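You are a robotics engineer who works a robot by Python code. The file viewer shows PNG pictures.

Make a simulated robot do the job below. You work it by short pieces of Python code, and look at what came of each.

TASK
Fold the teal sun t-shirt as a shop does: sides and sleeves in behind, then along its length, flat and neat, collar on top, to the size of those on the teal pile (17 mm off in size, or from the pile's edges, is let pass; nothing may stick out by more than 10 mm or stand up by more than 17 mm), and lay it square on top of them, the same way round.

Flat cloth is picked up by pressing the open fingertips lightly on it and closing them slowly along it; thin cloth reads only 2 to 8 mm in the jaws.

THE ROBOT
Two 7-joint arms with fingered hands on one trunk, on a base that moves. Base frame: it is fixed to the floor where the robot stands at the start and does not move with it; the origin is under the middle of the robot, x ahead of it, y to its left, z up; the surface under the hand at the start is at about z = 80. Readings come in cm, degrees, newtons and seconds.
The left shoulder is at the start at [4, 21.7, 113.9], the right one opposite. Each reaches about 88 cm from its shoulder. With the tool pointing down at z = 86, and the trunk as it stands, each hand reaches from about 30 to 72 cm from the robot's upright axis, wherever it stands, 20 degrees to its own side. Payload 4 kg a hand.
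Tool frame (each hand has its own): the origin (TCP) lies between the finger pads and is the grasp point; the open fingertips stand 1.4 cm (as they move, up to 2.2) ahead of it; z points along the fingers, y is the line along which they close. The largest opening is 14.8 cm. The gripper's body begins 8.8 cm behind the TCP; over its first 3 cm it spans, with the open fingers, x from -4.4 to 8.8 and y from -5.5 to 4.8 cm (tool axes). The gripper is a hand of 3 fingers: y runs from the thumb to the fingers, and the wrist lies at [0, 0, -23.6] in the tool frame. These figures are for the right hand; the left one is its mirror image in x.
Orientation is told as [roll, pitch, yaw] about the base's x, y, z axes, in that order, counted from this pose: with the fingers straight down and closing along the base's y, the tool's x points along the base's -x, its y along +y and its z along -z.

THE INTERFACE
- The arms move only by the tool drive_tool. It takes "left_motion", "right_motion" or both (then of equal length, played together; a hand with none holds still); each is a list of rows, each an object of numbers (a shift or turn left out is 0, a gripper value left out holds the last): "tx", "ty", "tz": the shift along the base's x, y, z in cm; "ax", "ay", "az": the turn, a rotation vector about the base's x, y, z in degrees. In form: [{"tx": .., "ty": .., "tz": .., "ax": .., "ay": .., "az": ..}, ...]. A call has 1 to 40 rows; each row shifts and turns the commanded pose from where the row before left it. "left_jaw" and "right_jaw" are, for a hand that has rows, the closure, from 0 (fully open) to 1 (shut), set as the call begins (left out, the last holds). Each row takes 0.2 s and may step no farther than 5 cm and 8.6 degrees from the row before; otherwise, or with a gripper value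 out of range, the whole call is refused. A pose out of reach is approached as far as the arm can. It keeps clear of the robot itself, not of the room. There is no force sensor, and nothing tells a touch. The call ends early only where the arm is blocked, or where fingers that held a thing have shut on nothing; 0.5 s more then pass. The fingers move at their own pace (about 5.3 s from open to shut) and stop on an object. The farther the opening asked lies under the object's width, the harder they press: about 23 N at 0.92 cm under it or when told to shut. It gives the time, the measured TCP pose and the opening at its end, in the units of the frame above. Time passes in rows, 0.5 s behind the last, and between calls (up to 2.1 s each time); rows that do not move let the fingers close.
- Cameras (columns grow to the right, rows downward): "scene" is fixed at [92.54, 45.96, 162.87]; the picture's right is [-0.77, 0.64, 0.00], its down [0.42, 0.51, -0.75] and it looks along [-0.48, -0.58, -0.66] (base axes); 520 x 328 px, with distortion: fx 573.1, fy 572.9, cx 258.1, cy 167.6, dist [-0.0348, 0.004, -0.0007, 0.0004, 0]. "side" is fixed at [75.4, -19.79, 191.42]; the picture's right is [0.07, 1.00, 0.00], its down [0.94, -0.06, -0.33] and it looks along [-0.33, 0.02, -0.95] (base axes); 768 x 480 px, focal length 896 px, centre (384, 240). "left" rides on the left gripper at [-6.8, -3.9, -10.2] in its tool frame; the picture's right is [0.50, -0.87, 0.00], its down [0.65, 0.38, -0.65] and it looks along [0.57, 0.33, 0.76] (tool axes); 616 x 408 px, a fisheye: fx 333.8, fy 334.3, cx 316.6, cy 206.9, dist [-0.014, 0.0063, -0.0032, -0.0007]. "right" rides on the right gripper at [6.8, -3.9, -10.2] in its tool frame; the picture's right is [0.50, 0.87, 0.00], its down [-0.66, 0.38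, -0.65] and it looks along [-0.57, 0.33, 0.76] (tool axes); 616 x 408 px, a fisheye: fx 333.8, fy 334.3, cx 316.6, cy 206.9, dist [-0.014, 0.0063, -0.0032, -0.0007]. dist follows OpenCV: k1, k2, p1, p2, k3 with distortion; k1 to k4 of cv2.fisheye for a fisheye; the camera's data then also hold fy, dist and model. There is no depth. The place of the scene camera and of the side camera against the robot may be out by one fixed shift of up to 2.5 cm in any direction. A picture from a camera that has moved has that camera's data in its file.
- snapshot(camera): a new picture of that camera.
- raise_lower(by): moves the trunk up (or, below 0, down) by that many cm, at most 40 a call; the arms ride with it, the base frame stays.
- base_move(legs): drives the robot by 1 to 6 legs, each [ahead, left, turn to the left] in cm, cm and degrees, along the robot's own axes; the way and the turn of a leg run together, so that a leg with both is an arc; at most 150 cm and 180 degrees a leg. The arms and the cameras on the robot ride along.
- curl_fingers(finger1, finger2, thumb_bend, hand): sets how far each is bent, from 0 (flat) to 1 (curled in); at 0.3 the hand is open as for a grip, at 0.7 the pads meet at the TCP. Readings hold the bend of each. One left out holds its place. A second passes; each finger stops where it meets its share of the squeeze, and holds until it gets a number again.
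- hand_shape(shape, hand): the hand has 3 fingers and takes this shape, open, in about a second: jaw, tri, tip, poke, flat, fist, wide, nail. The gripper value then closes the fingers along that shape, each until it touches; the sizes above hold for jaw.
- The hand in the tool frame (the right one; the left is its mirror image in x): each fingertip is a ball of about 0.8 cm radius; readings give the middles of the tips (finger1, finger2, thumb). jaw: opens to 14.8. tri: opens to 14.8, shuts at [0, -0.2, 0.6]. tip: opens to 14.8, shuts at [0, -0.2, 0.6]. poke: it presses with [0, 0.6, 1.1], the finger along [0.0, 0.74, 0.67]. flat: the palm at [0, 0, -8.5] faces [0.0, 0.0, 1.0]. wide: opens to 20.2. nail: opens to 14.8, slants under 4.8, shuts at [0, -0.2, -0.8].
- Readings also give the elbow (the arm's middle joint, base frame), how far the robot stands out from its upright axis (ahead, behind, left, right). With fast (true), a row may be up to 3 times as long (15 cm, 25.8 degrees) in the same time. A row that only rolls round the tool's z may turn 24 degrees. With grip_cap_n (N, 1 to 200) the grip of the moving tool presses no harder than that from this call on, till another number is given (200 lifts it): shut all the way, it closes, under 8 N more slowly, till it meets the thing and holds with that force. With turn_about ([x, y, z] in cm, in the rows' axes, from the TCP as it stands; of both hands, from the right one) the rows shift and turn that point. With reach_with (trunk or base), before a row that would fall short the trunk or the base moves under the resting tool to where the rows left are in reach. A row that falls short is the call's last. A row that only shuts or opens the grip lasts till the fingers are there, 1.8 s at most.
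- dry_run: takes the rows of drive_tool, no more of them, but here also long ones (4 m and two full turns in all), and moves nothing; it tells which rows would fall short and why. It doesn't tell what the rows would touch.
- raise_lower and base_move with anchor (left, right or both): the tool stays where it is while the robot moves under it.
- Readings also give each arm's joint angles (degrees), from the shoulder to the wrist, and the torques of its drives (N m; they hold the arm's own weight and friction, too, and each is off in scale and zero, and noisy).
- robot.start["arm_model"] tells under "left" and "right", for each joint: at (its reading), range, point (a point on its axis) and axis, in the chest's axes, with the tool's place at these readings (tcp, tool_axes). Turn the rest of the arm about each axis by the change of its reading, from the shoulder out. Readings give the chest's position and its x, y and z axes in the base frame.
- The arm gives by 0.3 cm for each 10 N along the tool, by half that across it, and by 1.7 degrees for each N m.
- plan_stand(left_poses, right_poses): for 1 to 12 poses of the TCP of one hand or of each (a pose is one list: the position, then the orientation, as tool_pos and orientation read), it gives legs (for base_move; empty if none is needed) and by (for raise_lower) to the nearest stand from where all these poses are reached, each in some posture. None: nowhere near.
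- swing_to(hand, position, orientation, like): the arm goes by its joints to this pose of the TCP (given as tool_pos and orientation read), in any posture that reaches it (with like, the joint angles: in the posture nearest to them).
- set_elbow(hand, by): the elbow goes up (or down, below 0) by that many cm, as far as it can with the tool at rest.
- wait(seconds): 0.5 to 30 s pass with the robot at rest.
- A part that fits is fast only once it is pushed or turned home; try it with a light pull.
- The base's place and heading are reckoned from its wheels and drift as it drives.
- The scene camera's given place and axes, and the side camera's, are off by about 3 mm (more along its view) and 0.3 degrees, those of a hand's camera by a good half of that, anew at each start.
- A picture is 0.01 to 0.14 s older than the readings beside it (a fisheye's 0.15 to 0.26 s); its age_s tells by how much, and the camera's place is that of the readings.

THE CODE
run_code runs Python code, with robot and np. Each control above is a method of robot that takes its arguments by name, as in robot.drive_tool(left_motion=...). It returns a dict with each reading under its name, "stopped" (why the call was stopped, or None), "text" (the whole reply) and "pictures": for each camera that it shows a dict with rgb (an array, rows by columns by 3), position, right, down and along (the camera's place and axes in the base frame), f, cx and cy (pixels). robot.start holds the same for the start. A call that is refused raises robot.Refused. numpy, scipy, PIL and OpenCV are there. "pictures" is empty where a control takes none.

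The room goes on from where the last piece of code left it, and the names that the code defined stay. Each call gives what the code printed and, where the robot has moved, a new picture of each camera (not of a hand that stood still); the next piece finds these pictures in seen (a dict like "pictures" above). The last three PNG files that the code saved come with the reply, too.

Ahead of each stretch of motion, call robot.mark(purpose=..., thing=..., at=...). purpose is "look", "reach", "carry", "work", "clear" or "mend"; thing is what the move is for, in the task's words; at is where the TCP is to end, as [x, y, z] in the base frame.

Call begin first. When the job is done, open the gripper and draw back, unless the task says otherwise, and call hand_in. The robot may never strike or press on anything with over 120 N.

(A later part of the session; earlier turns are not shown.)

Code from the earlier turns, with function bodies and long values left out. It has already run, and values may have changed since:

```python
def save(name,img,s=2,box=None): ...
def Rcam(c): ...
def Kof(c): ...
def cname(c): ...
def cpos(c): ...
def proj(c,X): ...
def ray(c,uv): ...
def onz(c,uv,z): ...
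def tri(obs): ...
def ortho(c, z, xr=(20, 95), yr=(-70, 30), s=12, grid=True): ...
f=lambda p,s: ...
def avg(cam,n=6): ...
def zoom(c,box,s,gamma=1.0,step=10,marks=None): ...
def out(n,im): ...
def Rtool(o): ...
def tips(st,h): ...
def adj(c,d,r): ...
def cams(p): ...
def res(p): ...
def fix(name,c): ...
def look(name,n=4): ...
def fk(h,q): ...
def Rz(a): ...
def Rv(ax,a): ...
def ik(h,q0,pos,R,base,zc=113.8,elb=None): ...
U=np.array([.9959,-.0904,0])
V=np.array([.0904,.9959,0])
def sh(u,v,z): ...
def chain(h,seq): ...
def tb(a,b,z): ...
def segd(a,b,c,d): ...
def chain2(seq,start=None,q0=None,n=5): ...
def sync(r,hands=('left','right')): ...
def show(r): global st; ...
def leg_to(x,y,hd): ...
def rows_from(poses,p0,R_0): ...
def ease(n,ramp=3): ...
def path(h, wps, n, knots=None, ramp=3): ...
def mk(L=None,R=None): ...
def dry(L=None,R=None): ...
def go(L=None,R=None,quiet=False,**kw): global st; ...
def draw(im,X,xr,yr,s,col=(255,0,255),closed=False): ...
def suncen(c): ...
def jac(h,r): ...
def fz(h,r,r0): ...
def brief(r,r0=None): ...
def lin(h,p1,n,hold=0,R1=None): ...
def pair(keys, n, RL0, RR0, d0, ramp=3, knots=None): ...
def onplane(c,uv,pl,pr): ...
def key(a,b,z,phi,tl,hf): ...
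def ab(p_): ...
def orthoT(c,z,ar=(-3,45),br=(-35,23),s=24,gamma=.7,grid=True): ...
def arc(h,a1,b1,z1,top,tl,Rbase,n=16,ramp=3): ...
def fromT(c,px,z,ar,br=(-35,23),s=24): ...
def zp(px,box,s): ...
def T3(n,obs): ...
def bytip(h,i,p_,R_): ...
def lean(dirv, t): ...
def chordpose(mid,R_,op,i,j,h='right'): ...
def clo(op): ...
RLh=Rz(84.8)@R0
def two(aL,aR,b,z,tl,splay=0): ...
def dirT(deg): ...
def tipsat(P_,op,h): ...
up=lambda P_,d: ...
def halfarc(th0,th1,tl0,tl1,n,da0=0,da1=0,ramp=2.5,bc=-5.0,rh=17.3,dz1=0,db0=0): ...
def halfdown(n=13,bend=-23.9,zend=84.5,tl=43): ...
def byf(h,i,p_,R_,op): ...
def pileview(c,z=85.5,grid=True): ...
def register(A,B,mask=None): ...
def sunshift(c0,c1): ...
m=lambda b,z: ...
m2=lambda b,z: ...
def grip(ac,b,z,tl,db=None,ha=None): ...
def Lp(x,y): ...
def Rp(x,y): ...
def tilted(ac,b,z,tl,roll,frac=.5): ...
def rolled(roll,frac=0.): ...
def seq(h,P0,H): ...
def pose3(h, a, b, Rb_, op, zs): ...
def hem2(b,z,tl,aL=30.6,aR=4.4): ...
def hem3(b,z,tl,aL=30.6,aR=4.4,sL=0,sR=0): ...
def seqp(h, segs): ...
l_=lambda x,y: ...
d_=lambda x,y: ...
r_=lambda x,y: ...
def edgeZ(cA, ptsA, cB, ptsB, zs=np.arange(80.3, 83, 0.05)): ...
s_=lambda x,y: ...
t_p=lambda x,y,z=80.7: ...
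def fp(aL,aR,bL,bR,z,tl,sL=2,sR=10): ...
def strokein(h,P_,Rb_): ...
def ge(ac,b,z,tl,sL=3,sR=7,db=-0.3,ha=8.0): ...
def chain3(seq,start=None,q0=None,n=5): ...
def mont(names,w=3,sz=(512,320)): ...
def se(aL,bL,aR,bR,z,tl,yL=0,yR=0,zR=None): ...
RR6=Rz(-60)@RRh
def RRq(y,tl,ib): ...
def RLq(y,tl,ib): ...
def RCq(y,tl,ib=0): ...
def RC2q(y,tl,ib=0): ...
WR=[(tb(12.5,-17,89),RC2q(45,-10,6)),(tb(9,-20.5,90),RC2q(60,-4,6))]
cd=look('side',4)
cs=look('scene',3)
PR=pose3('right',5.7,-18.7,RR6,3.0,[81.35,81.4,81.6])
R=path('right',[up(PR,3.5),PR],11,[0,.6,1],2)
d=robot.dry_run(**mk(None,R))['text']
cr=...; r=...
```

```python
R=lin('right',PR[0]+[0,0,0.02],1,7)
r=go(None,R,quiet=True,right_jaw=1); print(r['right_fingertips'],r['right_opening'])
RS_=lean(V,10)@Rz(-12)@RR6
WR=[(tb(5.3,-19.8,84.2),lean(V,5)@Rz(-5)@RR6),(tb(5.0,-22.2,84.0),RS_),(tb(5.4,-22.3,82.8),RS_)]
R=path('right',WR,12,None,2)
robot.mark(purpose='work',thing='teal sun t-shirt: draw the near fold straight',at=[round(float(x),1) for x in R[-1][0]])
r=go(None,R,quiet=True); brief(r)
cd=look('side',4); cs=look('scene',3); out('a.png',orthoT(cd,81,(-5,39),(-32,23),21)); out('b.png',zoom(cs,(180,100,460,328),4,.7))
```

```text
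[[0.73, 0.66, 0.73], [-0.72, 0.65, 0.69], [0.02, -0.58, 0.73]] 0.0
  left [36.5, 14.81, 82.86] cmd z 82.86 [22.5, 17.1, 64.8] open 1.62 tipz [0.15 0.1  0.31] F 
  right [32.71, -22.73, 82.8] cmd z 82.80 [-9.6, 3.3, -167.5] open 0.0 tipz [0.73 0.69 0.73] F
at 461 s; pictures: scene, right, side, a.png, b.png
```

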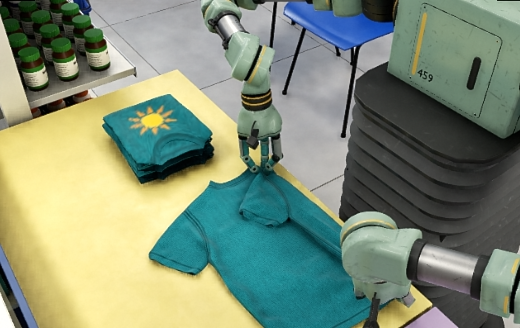

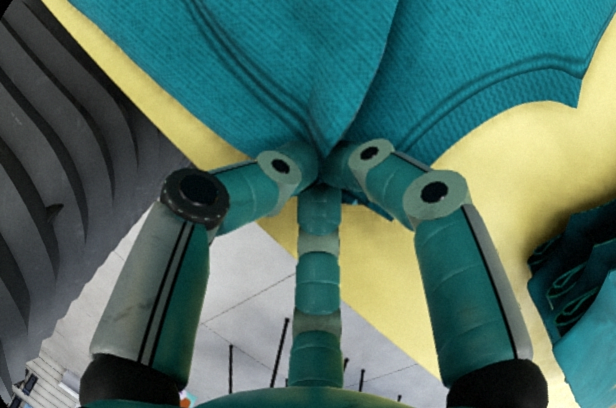

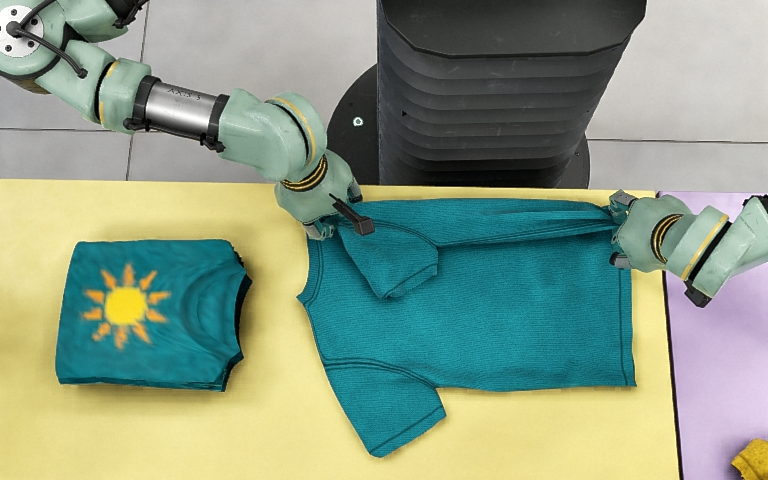

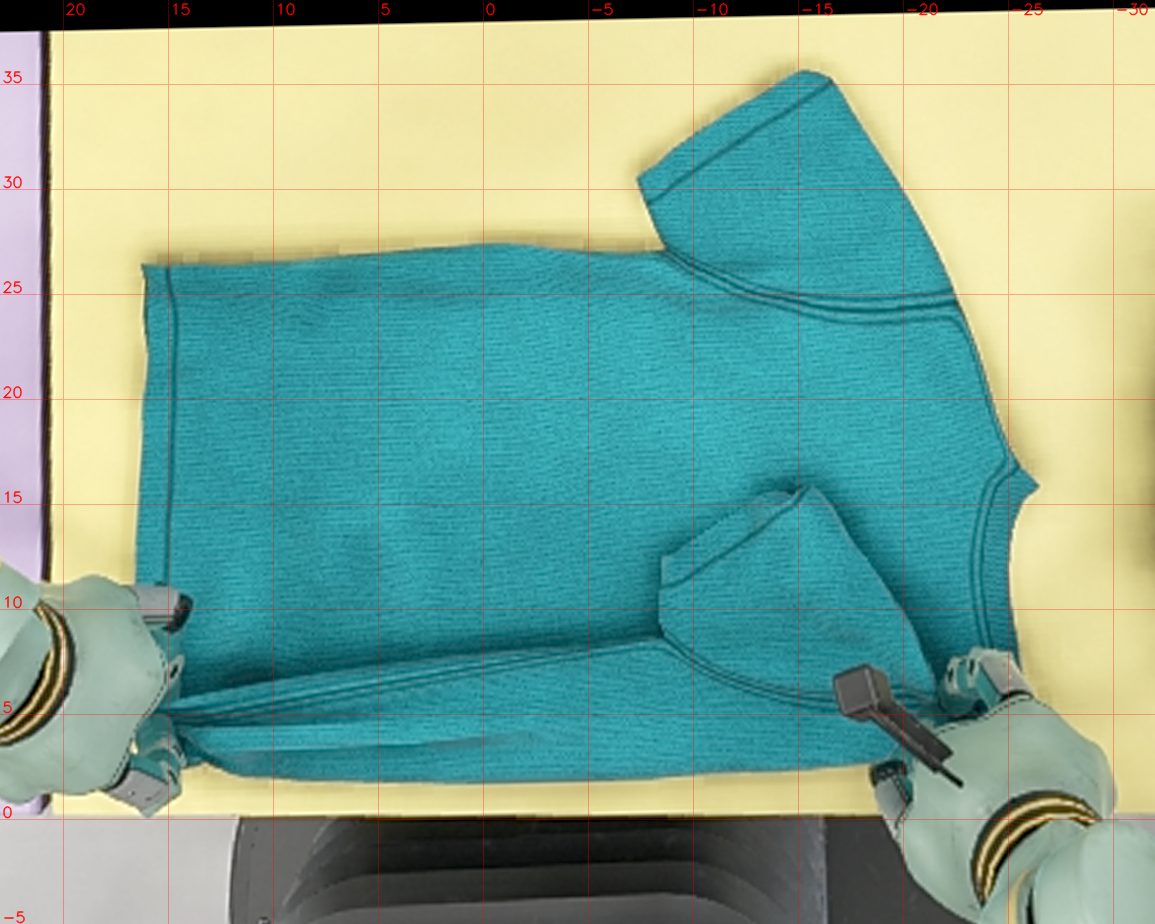

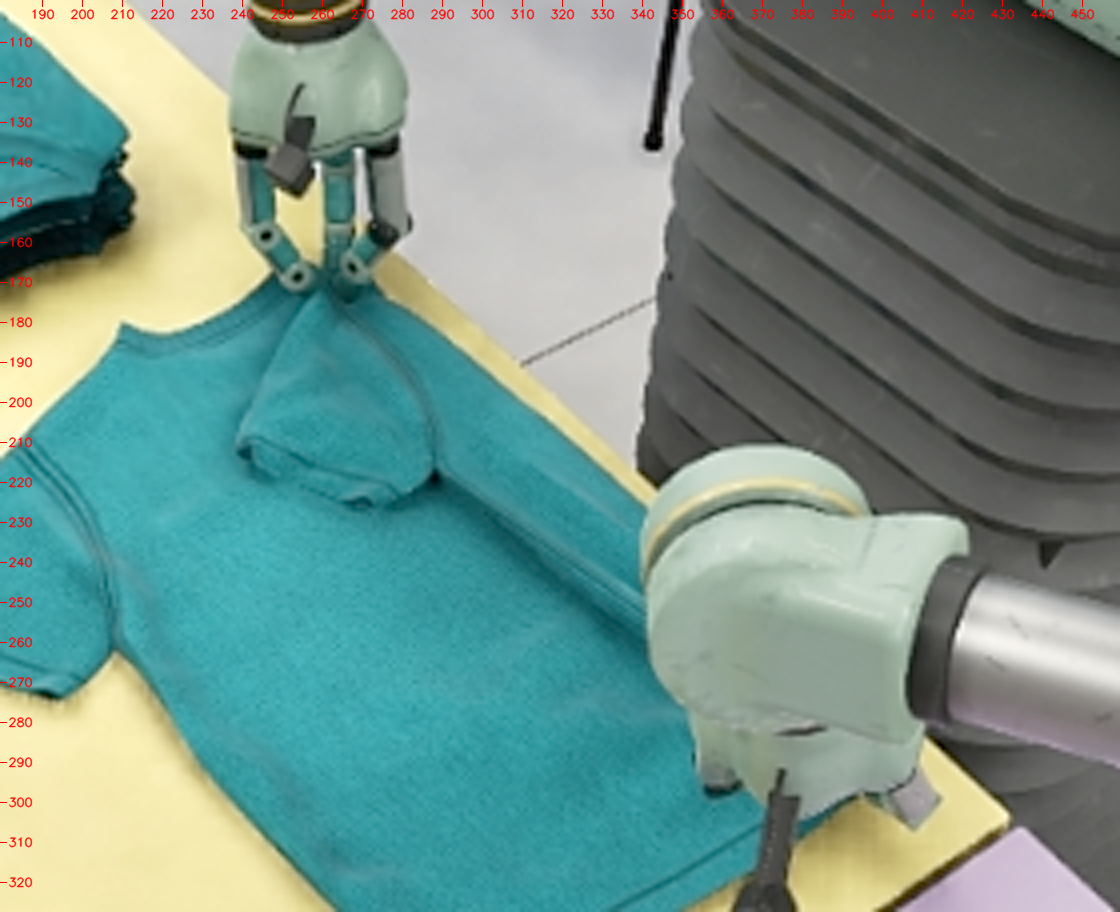

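```python
L=path('left',[(tb(6.3,15.1,82.8),RLq(-25,-22,5)),(tb(7.2,15.1,82.9),RLq(-25,-16,3))],7,None,1); L+=[L[-1]]*2
R=path('right',[(tb(4.7,-22.3,82.6),RS_),(tb(4.8,-22.5,82.5),RS_)],5,None,1); R+=[R[-1]]*4
robot.mark(purpose='clear',thing='teal sun t-shirt: let go of the near side',at=[round(float(x),1) for x in R[-1][0]])
r=go(L,R,quiet=True,left_jaw=clo(3.6),right_jaw=clo(3.6)); brief(r)
WL=[(tb(8.5,15.3,86),RLq(-22,-12,2)),(tb(17,17,91),RLq(-10,-4,0)),(tb(25,17,91),RLq(0,0,0))]
WR=[(tb(5.5,-22.7,86),RS_),(tb(19,-21,92),lean(V,8)@Rz(-5)@RR6),(tb(31,-17,91),lean(V,6)@lean(U,3)@RR6)]
L=path('left',WL,20,[0,.18,.6,1],2.5); R=path('right',WR,20,[0,.18,.6,1],2.5)
d=robot.dry_run(**mk(L,R))['text']; print(d[:300])
if d.startswith('every'):
    robot.mark(purpose='reach',thing='teal sun t-shirt: far cuff and far hem corner',at=[round(float(x),1) for x in R[-1][0]])
    r=go(L,R)
    cd=look('side',4); cs=look('scene',3); out('a.png',orthoT(cd,81,(-5,39),(-32,23),21)); out('b.png',orthoT(cs,81,(-5,39),(-32,23),21))
```

```text
left [37.93, 14.35, 82.87] cmd z 82.90 [13.4, 9.4, 61.3] open 3.63 tipz [0.6  0.63 0.6 ] F 
  right [32.07, -22.93, 82.46] cmd z 82.50 [-9.7, 3.3, -167.5] open 3.68 tipz [0.61 0.63 0.64] F 
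every row is in reach
left fingertips at the last pose, as now bent (base frame): [[54.7, 17.0, 90.4], [54.3, 12.5, 90.4], [58.4, 14.4, 90.4]]
right fingertips at the last pose, as now bent (base frame): [[61.2, -20.0, 90.5], [57.2, -21.9, 90.1], [57.6, -17.4, 90.6]]
t 467.9 stopped None base [-0.19, 1.08, -2.6] chest z 114.28
  left [55.76, 14.67, 91.02] [0.0, 0.1, 85.0] cmd [55.78 14.67 91.  ] open 3.63 bend [0.6, 0.6, 0.6]
    q [96.5, 30.2, -99.6, 87.5, -115.4, 100.7, 22.9] tq [11.14, -0.23, 10.98, -0.86, 0.23, 0.02, -0.16] elb [38.4, 37.0, 117.6]
    tips [[-2.16, 1.33, 0.6], [2.36, 1.31, 0.63], [0.06, -2.56, 0.6]] z [90.42 90.39 90.42]
  right [58.66, -19.81, 90.99] [-3.9, 5.5, -155.6] cmd [ 58.69 -19.73  91.  ] open 3.68 bend [0.6, 0.6, 0.6]
    q [91.6, 32.5, -92.0, 78.7, -117.2, 99.1, -101.5] tq [18.54, 0.75, 6.37, 0.7, 0.2, -0.02, -0.23] elb [34.5, -39.2, 115.1]
    tips [[2.11, 1.38, 0.61], [-2.3, 1.35, 0.63], [0.02, -2.53, 0.64]] z [90.49 90.05 90.53]
at 468 s; pictures: scene, right, left, side, a.png, b.png
```

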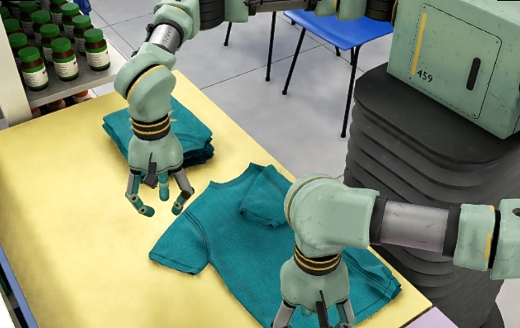

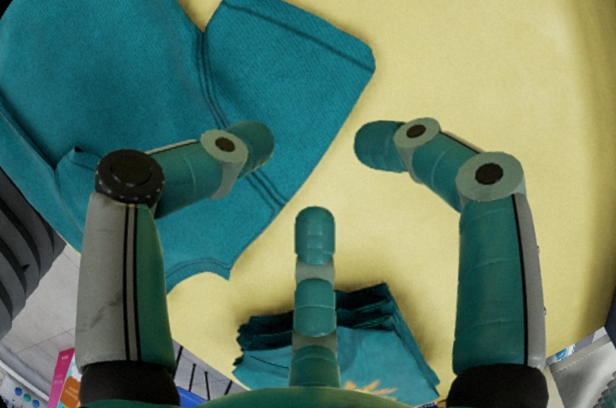

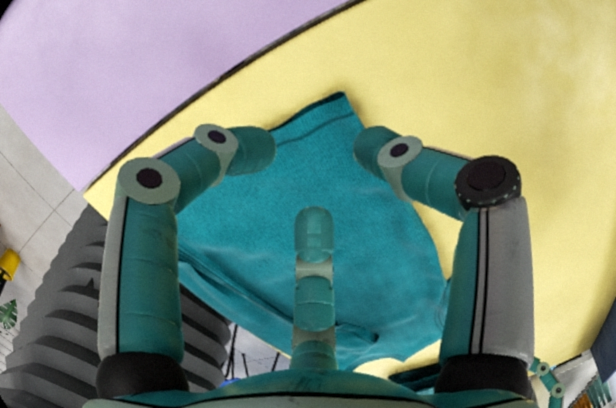

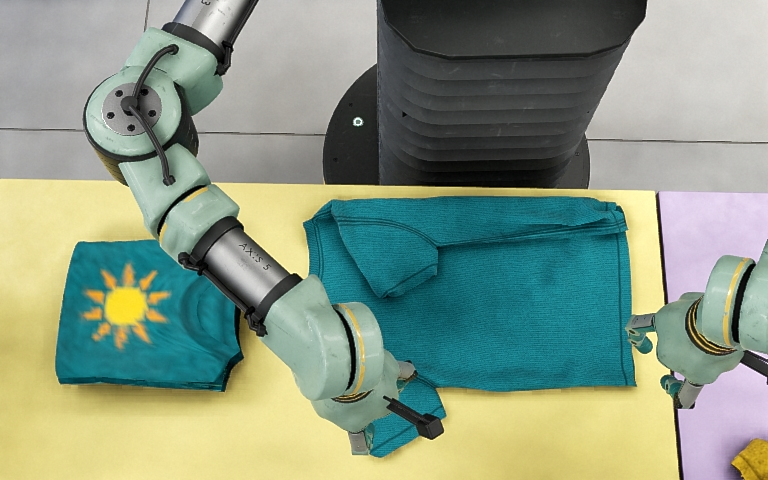

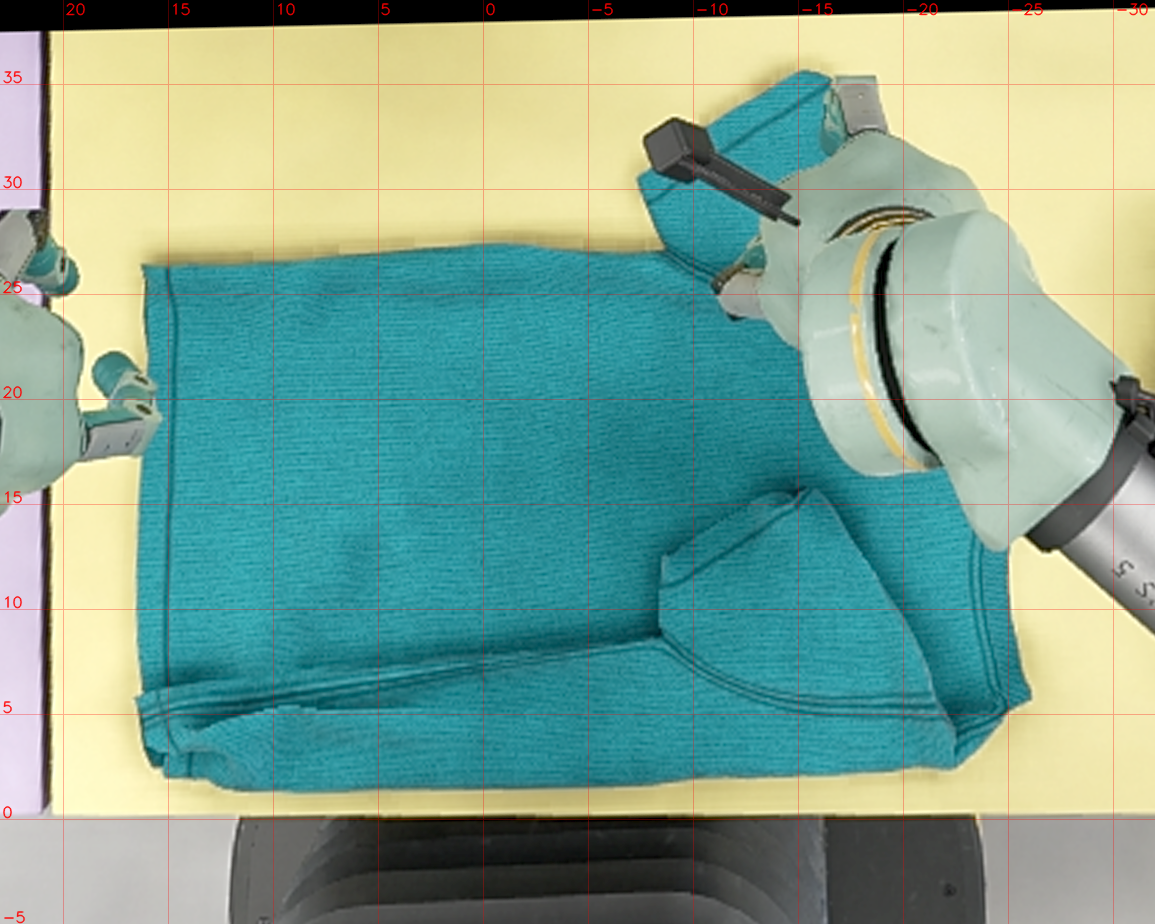

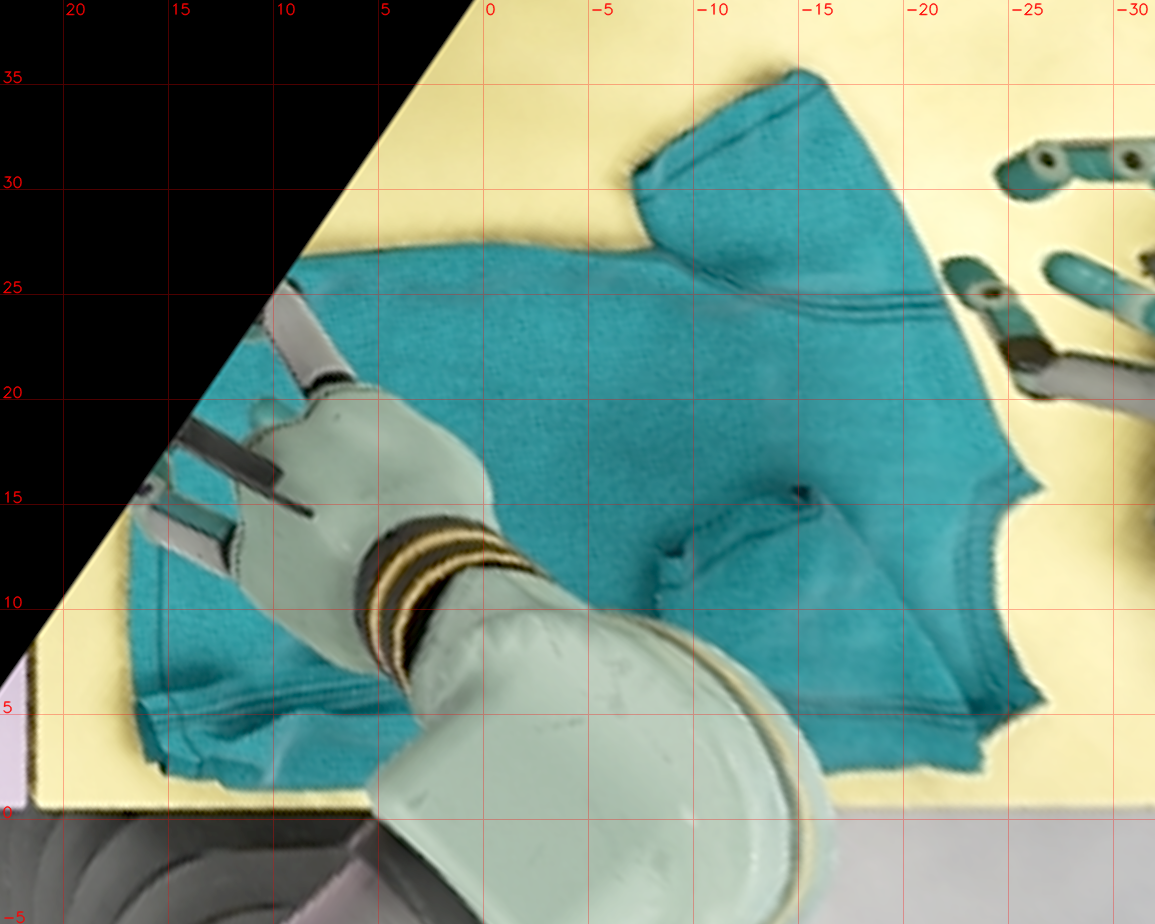

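```python
cl=look('left',2); cr=look('right',2)
out('b.png',zoom(cl,(240,60,440,200),5,.6,10)); out('c.png',zoom(cr,(180,0,420,140),4.5,.6,10)); out('a.png',zoom(cd,(540,180,660,260),9,.6))
print('hem L',ab(onz(cl,(344,92),80.6)),'side',ab(onz(cd,(636,385.5),80.6)))
T3('hem',[(cl,(344,92)),(cd,(636,385.5))])
print('cuff R',ab(onz(cr,(374,68),80.4)),ab(onz(cr,(371,48),80.6)),ab(onz(cr,(224,0),80.6)), 'armpit',ab(onz(cr,(205,33),80.4)),ab(onz(cd,(438,387),80.4)))
```

```text
hem L [26.42 15.68 80.6 ] side [26.26 16.34 80.6 ]
hem [26.49 16.06 81.62] [0.05, 0.05]
cuff R [ 35.48 -16.68  80.4 ] [ 35.91 -15.37  80.6 ] [29.73 -7.91 80.6 ] armpit [27.44 -8.96 80.4 ] [26.93 -8.25 80.4 ]
at 468 s; pictures: b.png, c.png, a.png
```

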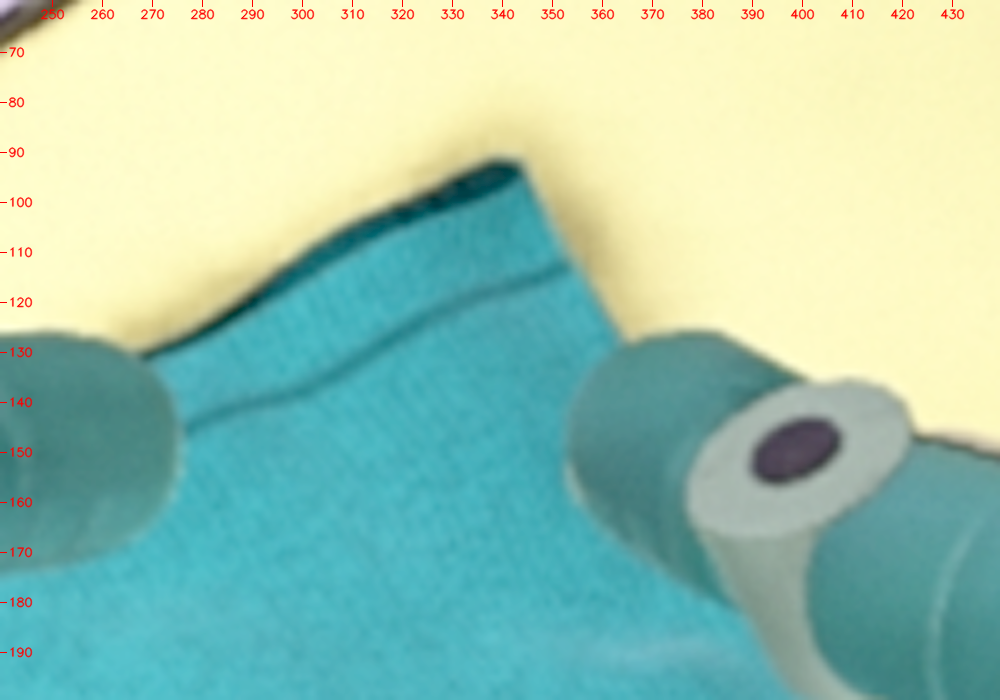

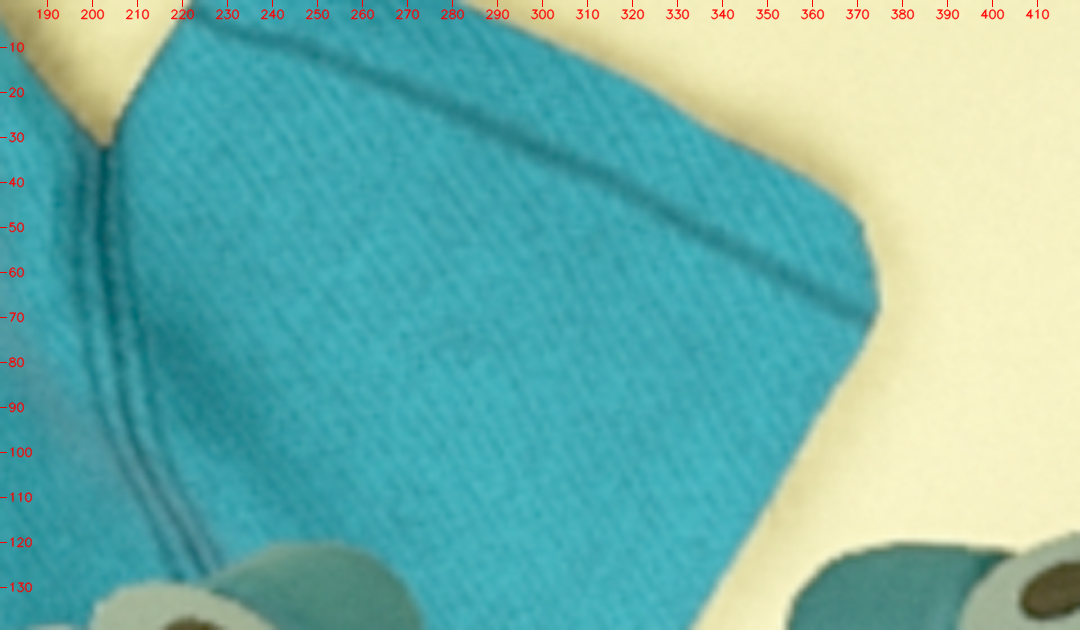

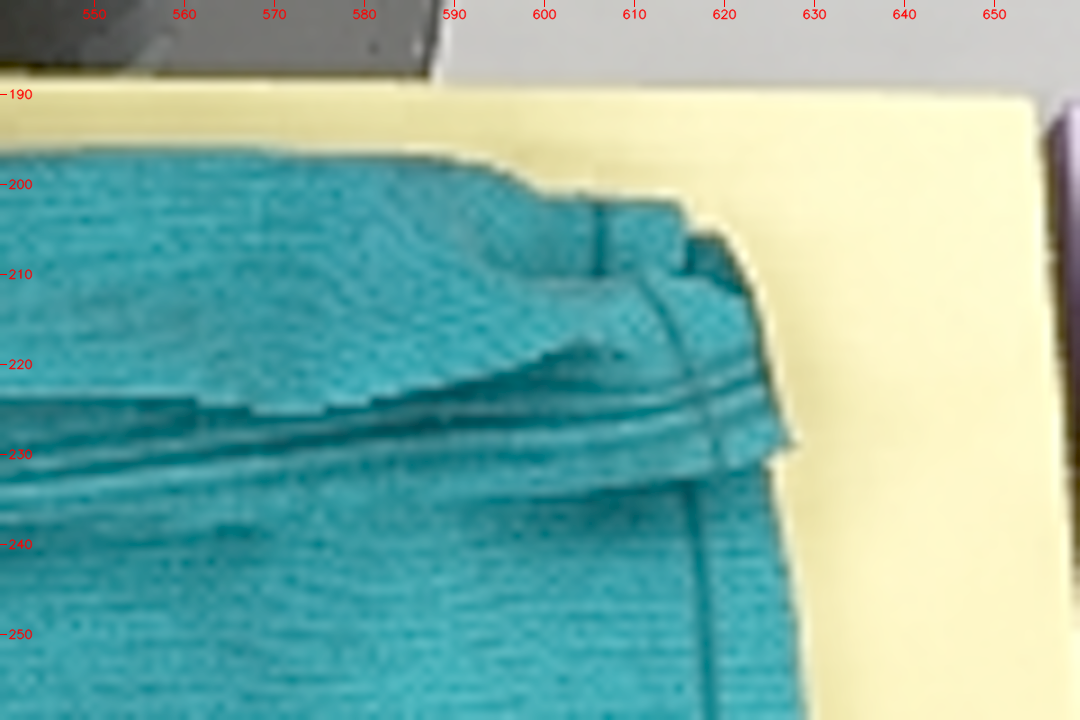

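```python
RF=Rz(33)@RR6
PL=pose3('left',25.3,14.2,RLh,3.2,[80.78,81.05,80.78]); PR=pose3('right',32.9,-13.3,RF,3.4,[80.78,81.03,81.03])
print(tipsat(PL,3.2,'left'),tipsat(PR,3.4,'right'))
L=path('left',[up(PL,3.5),PL],13,[0,.62,1],2); R=path('right',[up(PR,3.5),PR],13,[0,.62,1],2)
d=robot.dry_run(**mk(L,R))['text']; print(d[:300])
if d.startswith('every'):
    robot.mark(purpose='reach',thing='teal sun t-shirt: far cuff and far hem corner',at=[round(float(x),1) for x in R[-1][0]])
    r=go(L,R,quiet=True,left_jaw=clo(3.2),right_jaw=clo(3.4)); brief(r); print(tips(r,'left')[:,2],tips(r,'right')[:,2])
    cl=look('left',2); cr=look('right',2)
    out('b.png',zoom(cl,(200,60,440,260),4,.6,20)); out('c.png',zoom(cr,(200,60,440,260),4,.6,20))
```

```text
[[24.1  16.28 80.78]
 [24.1  12.13 81.05]
 [27.7  14.2  80.78]] [[ 34.99 -11.94  80.78]
 [ 33.03 -15.79  81.03]
 [ 30.67 -12.16  81.03]]
every row is in reach
left fingertips at the last pose, as now bent (base frame): [[54.7, 14.2, 80.8], [54.3, 9.7, 81.1], [58.4, 11.6, 80.8]]
right fingertips at the last pose, as now bent (base frame): [[63.2, -15.1, 80.8], [60.8, -18.9, 81.0], [58.7, -14.9, 81.0]]
  left [55.85, 11.97, 81.66] cmd z 81.47 [2.0, 3.8, 84.8] open 3.21 tipz [0.55 0.69 0.57] F 
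  right [61.0, -16.26, 81.74] cmd z 81.55 [-2.1, -3.2, -122.2] open 3.4 tipz [0.65 0.65 0.62] F 
[81.02 81.15 81.01] [80.93 81.16 81.21]
at 471 s; pictures: scene, right, left, side, b.png, c.png
```

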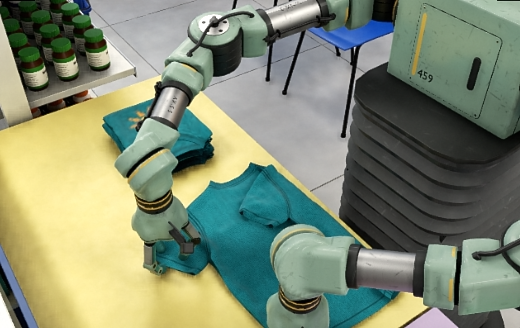

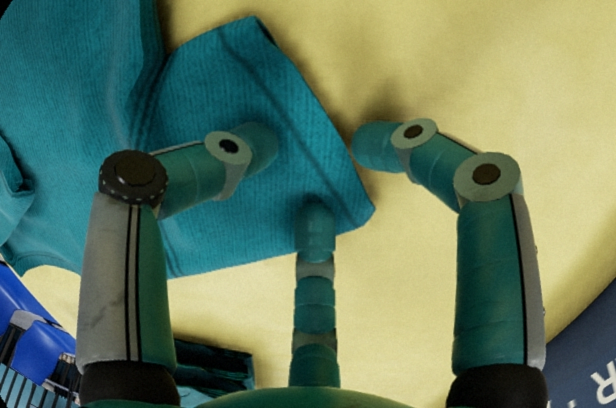

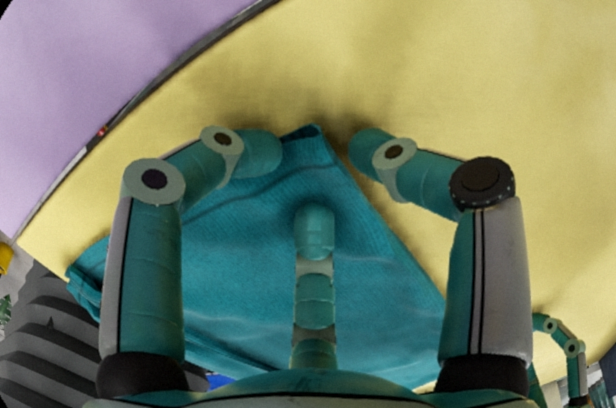

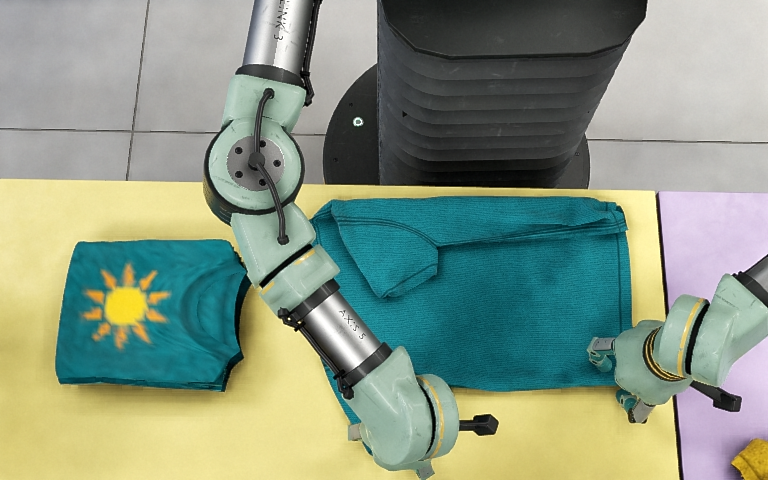

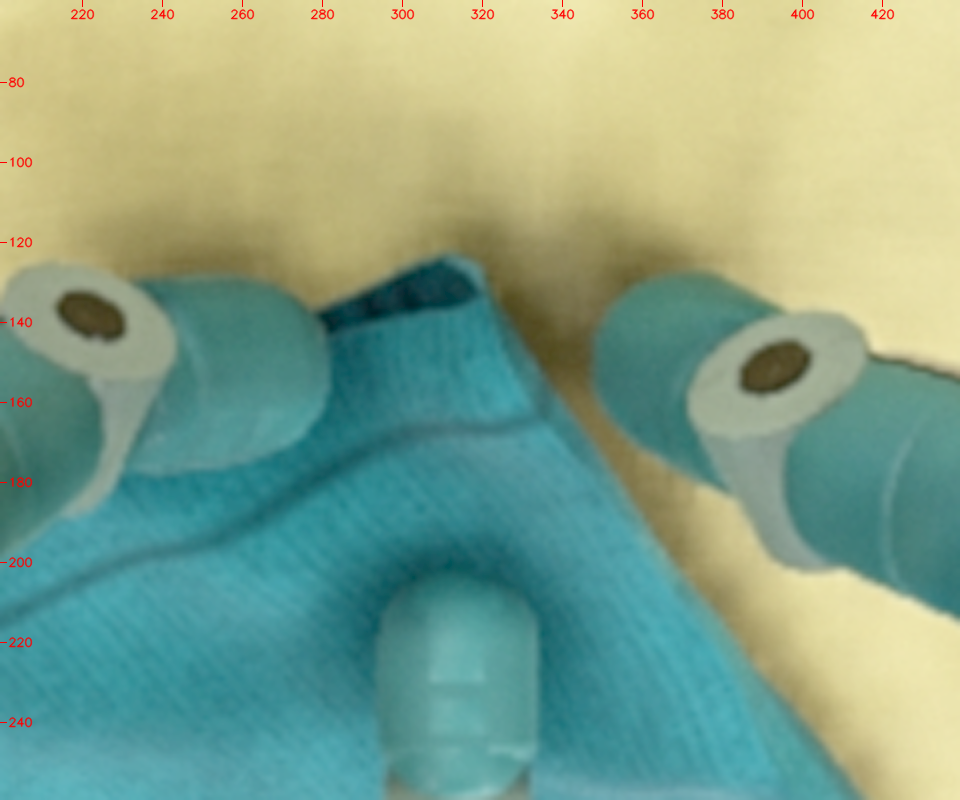

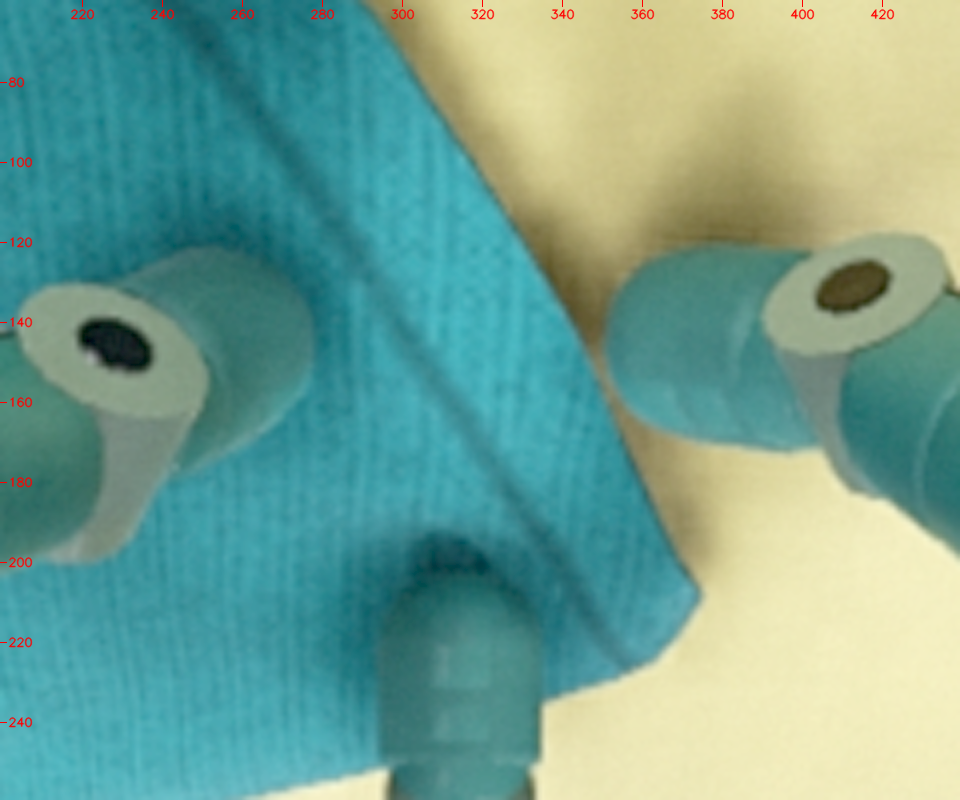

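```python
L=lin('left',PL[0]+[0,0,0.02],1,7); R=lin('right',PR[0]+[0,0,0.02],1,7)
r=go(L,R,quiet=True,left_jaw=1,right_jaw=1); print(r['left_fingertips'],r['right_fingertips'])
WL=[(tb(26.2,14.3,83.3),RLh),(tb(31.2,14.4,83.6),lean(U,2)@RLh)]
WR=[(tb(33.8,-13.4,83.4),lean(U,2)@RF),(tb(38.9,-13.6,83.8),lean(U,11)@RF)]
L=path('left',WL,13,[0,.3,1],2.5); R=path('right',WR,13,[0,.3,1],2.5)
d=robot.dry_run(**mk(L,R))['text']; print(d[:300])
if d.startswith('every'):
    robot.mark(purpose='work',thing='teal sun t-shirt: draw it smooth and away from the table edge',at=[round(float(x),1) for x in R[-1][0]])
    r=go(L,R)
    cd=look('side',4); cs=look('scene',3); out('a.png',orthoT(cd,81,(-5,39),(-32,23),21)); out('b.png',zoom(cs,(100,130,420,328),3.5,.7))
```

```text
[[-0.81, 0.45, 0.59], [0.9, 0.46, 0.64], [0.03, -0.8, 0.69]] [[0.74, 0.33, 0.7], [-0.75, 0.39, 0.63], [-0.07, -0.93, 0.71]]
every row is in reach
left fingertips at the last pose, as now bent (base frame): [[61.3, 12.4, 83.0], [61.2, 10.7, 83.0], [62.5, 11.5, 82.9]]
right fingertips at the last pose, as now bent (base frame): [[67.7, -16.8, 83.2], [66.9, -18.0, 83.1], [66.2, -16.7, 83.0]]
t 477.3 stopped None base [-0.19, 1.08, -2.6] chest z 114.28
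  left [61.67, 11.53, 83.57] [-1.9, 0.1, 84.7] cmd [61.72 11.52 83.6 ] open 0.0 bend [0.69, 0.69, 0.7]
    q [88.1, 20.0, -100.3, 67.7, -116.7, 92.6, 17.6] tq [12.42, 0.24, 10.15, -0.37, 0.12, -0.06, -0.11] elb [40.5, 30.7, 112.6]
    tips [[-0.81, 0.45, 0.59], [0.82, 0.55, 0.62], [0.03, -0.8, 0.69]] z [82.96 82.93 82.91]
  right [66.87, -17.16, 83.82] [9.6, 5.0, -122.0] cmd [ 66.86 -17.06  83.8 ] open 0.0 bend [0.69, 0.69, 0.7]
    q [87.1, 17.9, -99.2, 57.0, -119.2, 85.2, -133.9] tq [20.34, -0.19, 5.11, -0.21, 0.01, -0.21, -0.25] elb [38.1, -30.6, 112.1]
    tips [[0.76, 0.35, 0.73], [-0.71, 0.42, 0.66], [-0.07, -0.93, 0.71]] z [83.23 83.18 82.96]
at 477 s; pictures: scene, right, left, side, a.png, b.png
```

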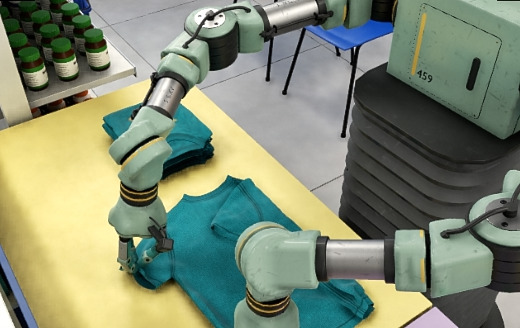

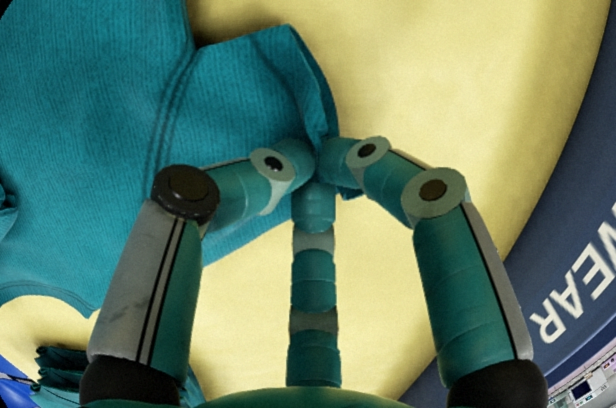

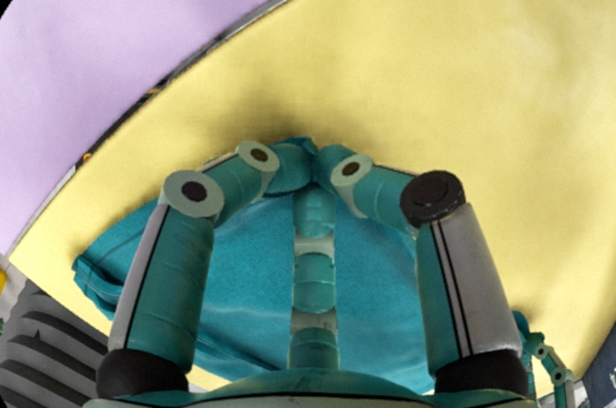

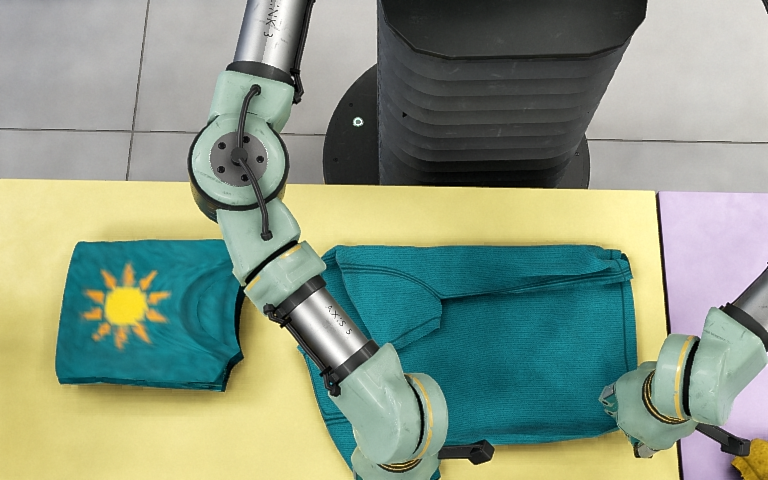

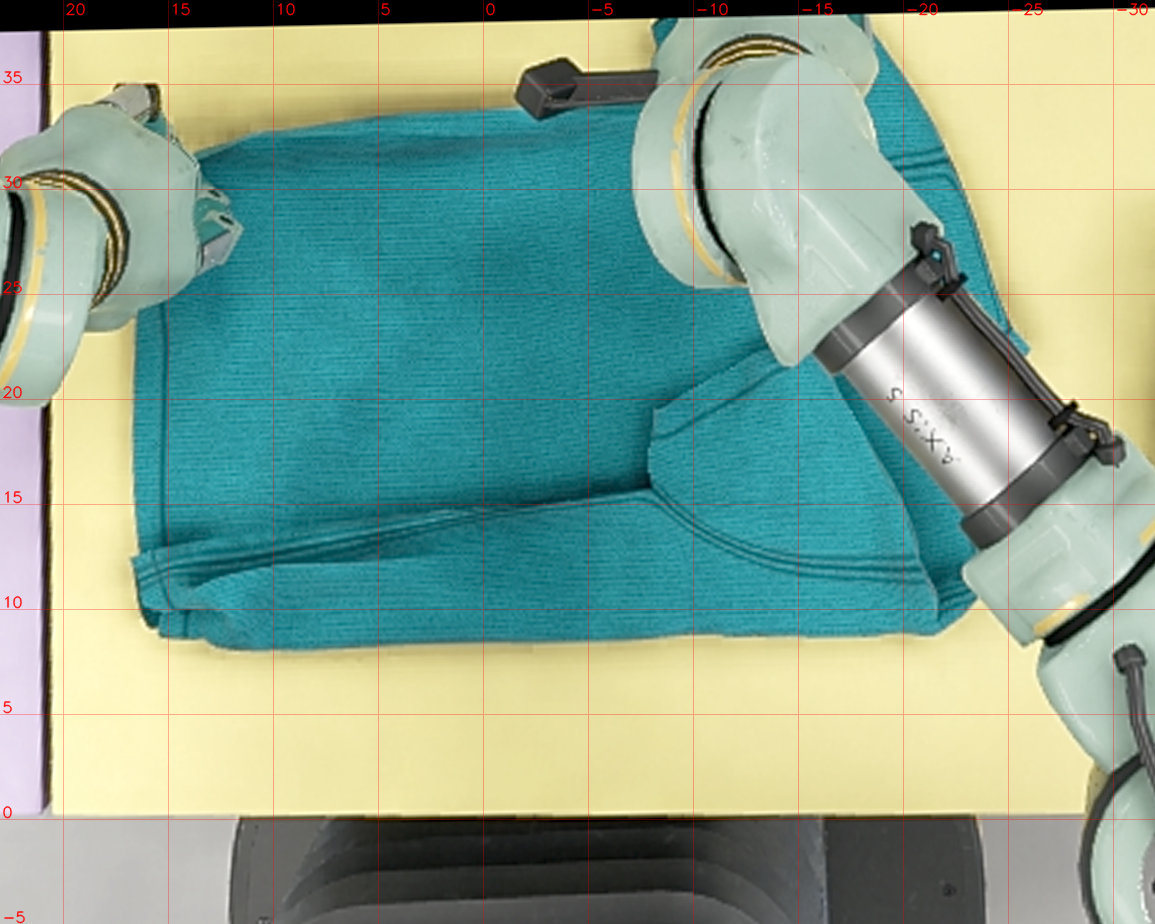

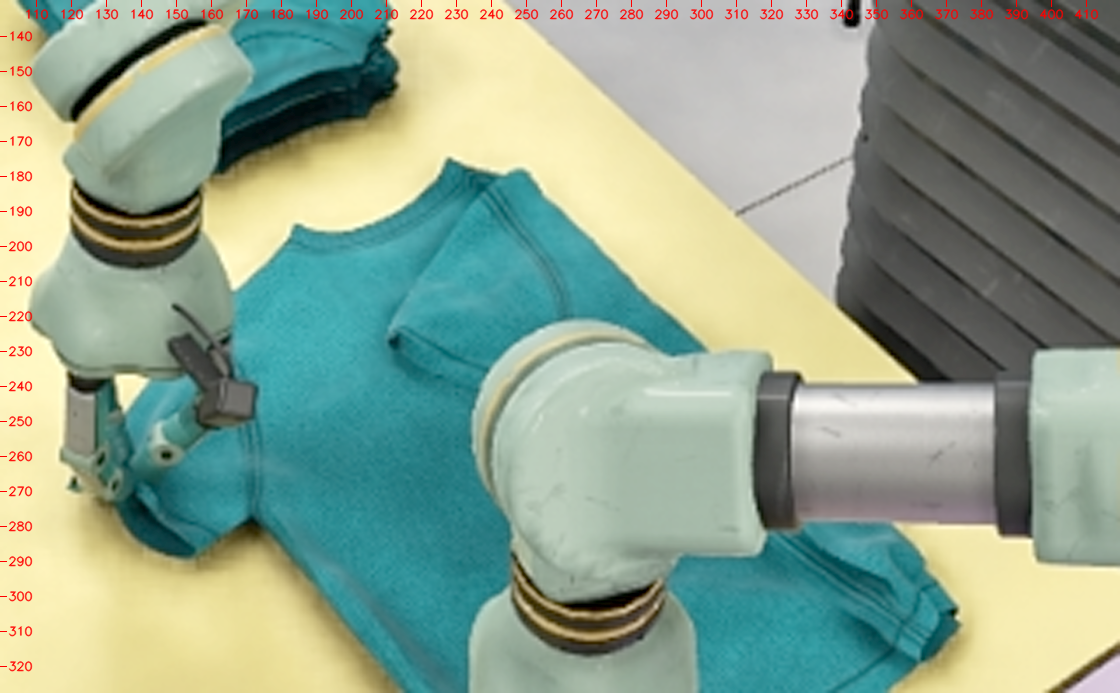

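```python
def RFq(y,tl): return lean(U,tl)@Rz(y)@RF
WR=[(tb(36.3,-13.7,87.8),RFq(-8,14)),(tb(29,-13.9,90.3),RFq(-24,17)),(tb(21,-14,89.2),RFq(-40,20)),(tb(15.6,-14,86.3),RFq(-53,22)),(tb(13.4,-14,83.8),RFq(-60,23))]
WL=[(tb(30.3,14.4,85.6),lean(U,7)@RLh),(tb(27,14.4,86.9),lean(U,13)@RLh),(tb(23.6,14.4,86.2),lean(U,19)@RLh),(tb(21.4,14.4,84.6),lean(U,24)@RLh),(tb(20.3,14.4,83.0),lean(U,27)@RLh)]
kn=[0,.17,.42,.67,.87,1]
L=path('left',WL,26,kn,2.5); R=path('right',WR,26,kn,2.5)
d=robot.dry_run(**mk(L,R))['text']; print(d[:300])
if d.startswith('every'):
    robot.mark(purpose='work',thing='teal sun t-shirt: fold the far side and sleeve in behind',at=[round(float(x),1) for x in R[-1][0]])
    r=go(L,R,quiet=True); brief(r)
    cd=look('side',4); cs=look('scene',3); out('a.png',orthoT(cd,81.2,(0,35),(-32,23),21)); out('b.png',zoom(cs,(140,130,420,328),4,.7))
```

```text
every row is in reach
left fingertips at the last pose, as now bent (base frame): [[50.7, 13.3, 82.3], [50.6, 11.7, 82.3], [51.9, 12.4, 82.8]]
right fingertips at the last pose, as now bent (base frame): [[42.4, -15.7, 83.5], [41.0, -15.6, 82.9], [41.7, -14.4, 83.2]]
  left [50.84, 12.5, 83.01] cmd z 83.00 [-26.7, -0.1, 84.8] open 0.0 tipz [0.59 0.62 0.69] F 
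  right [41.37, -15.23, 83.81] cmd z 83.80 [1.4, 22.7, 177.9] open 0.0 tipz [0.68 0.66 0.66] F
at 484 s; pictures: scene, right, left, side, a.png, b.png
```

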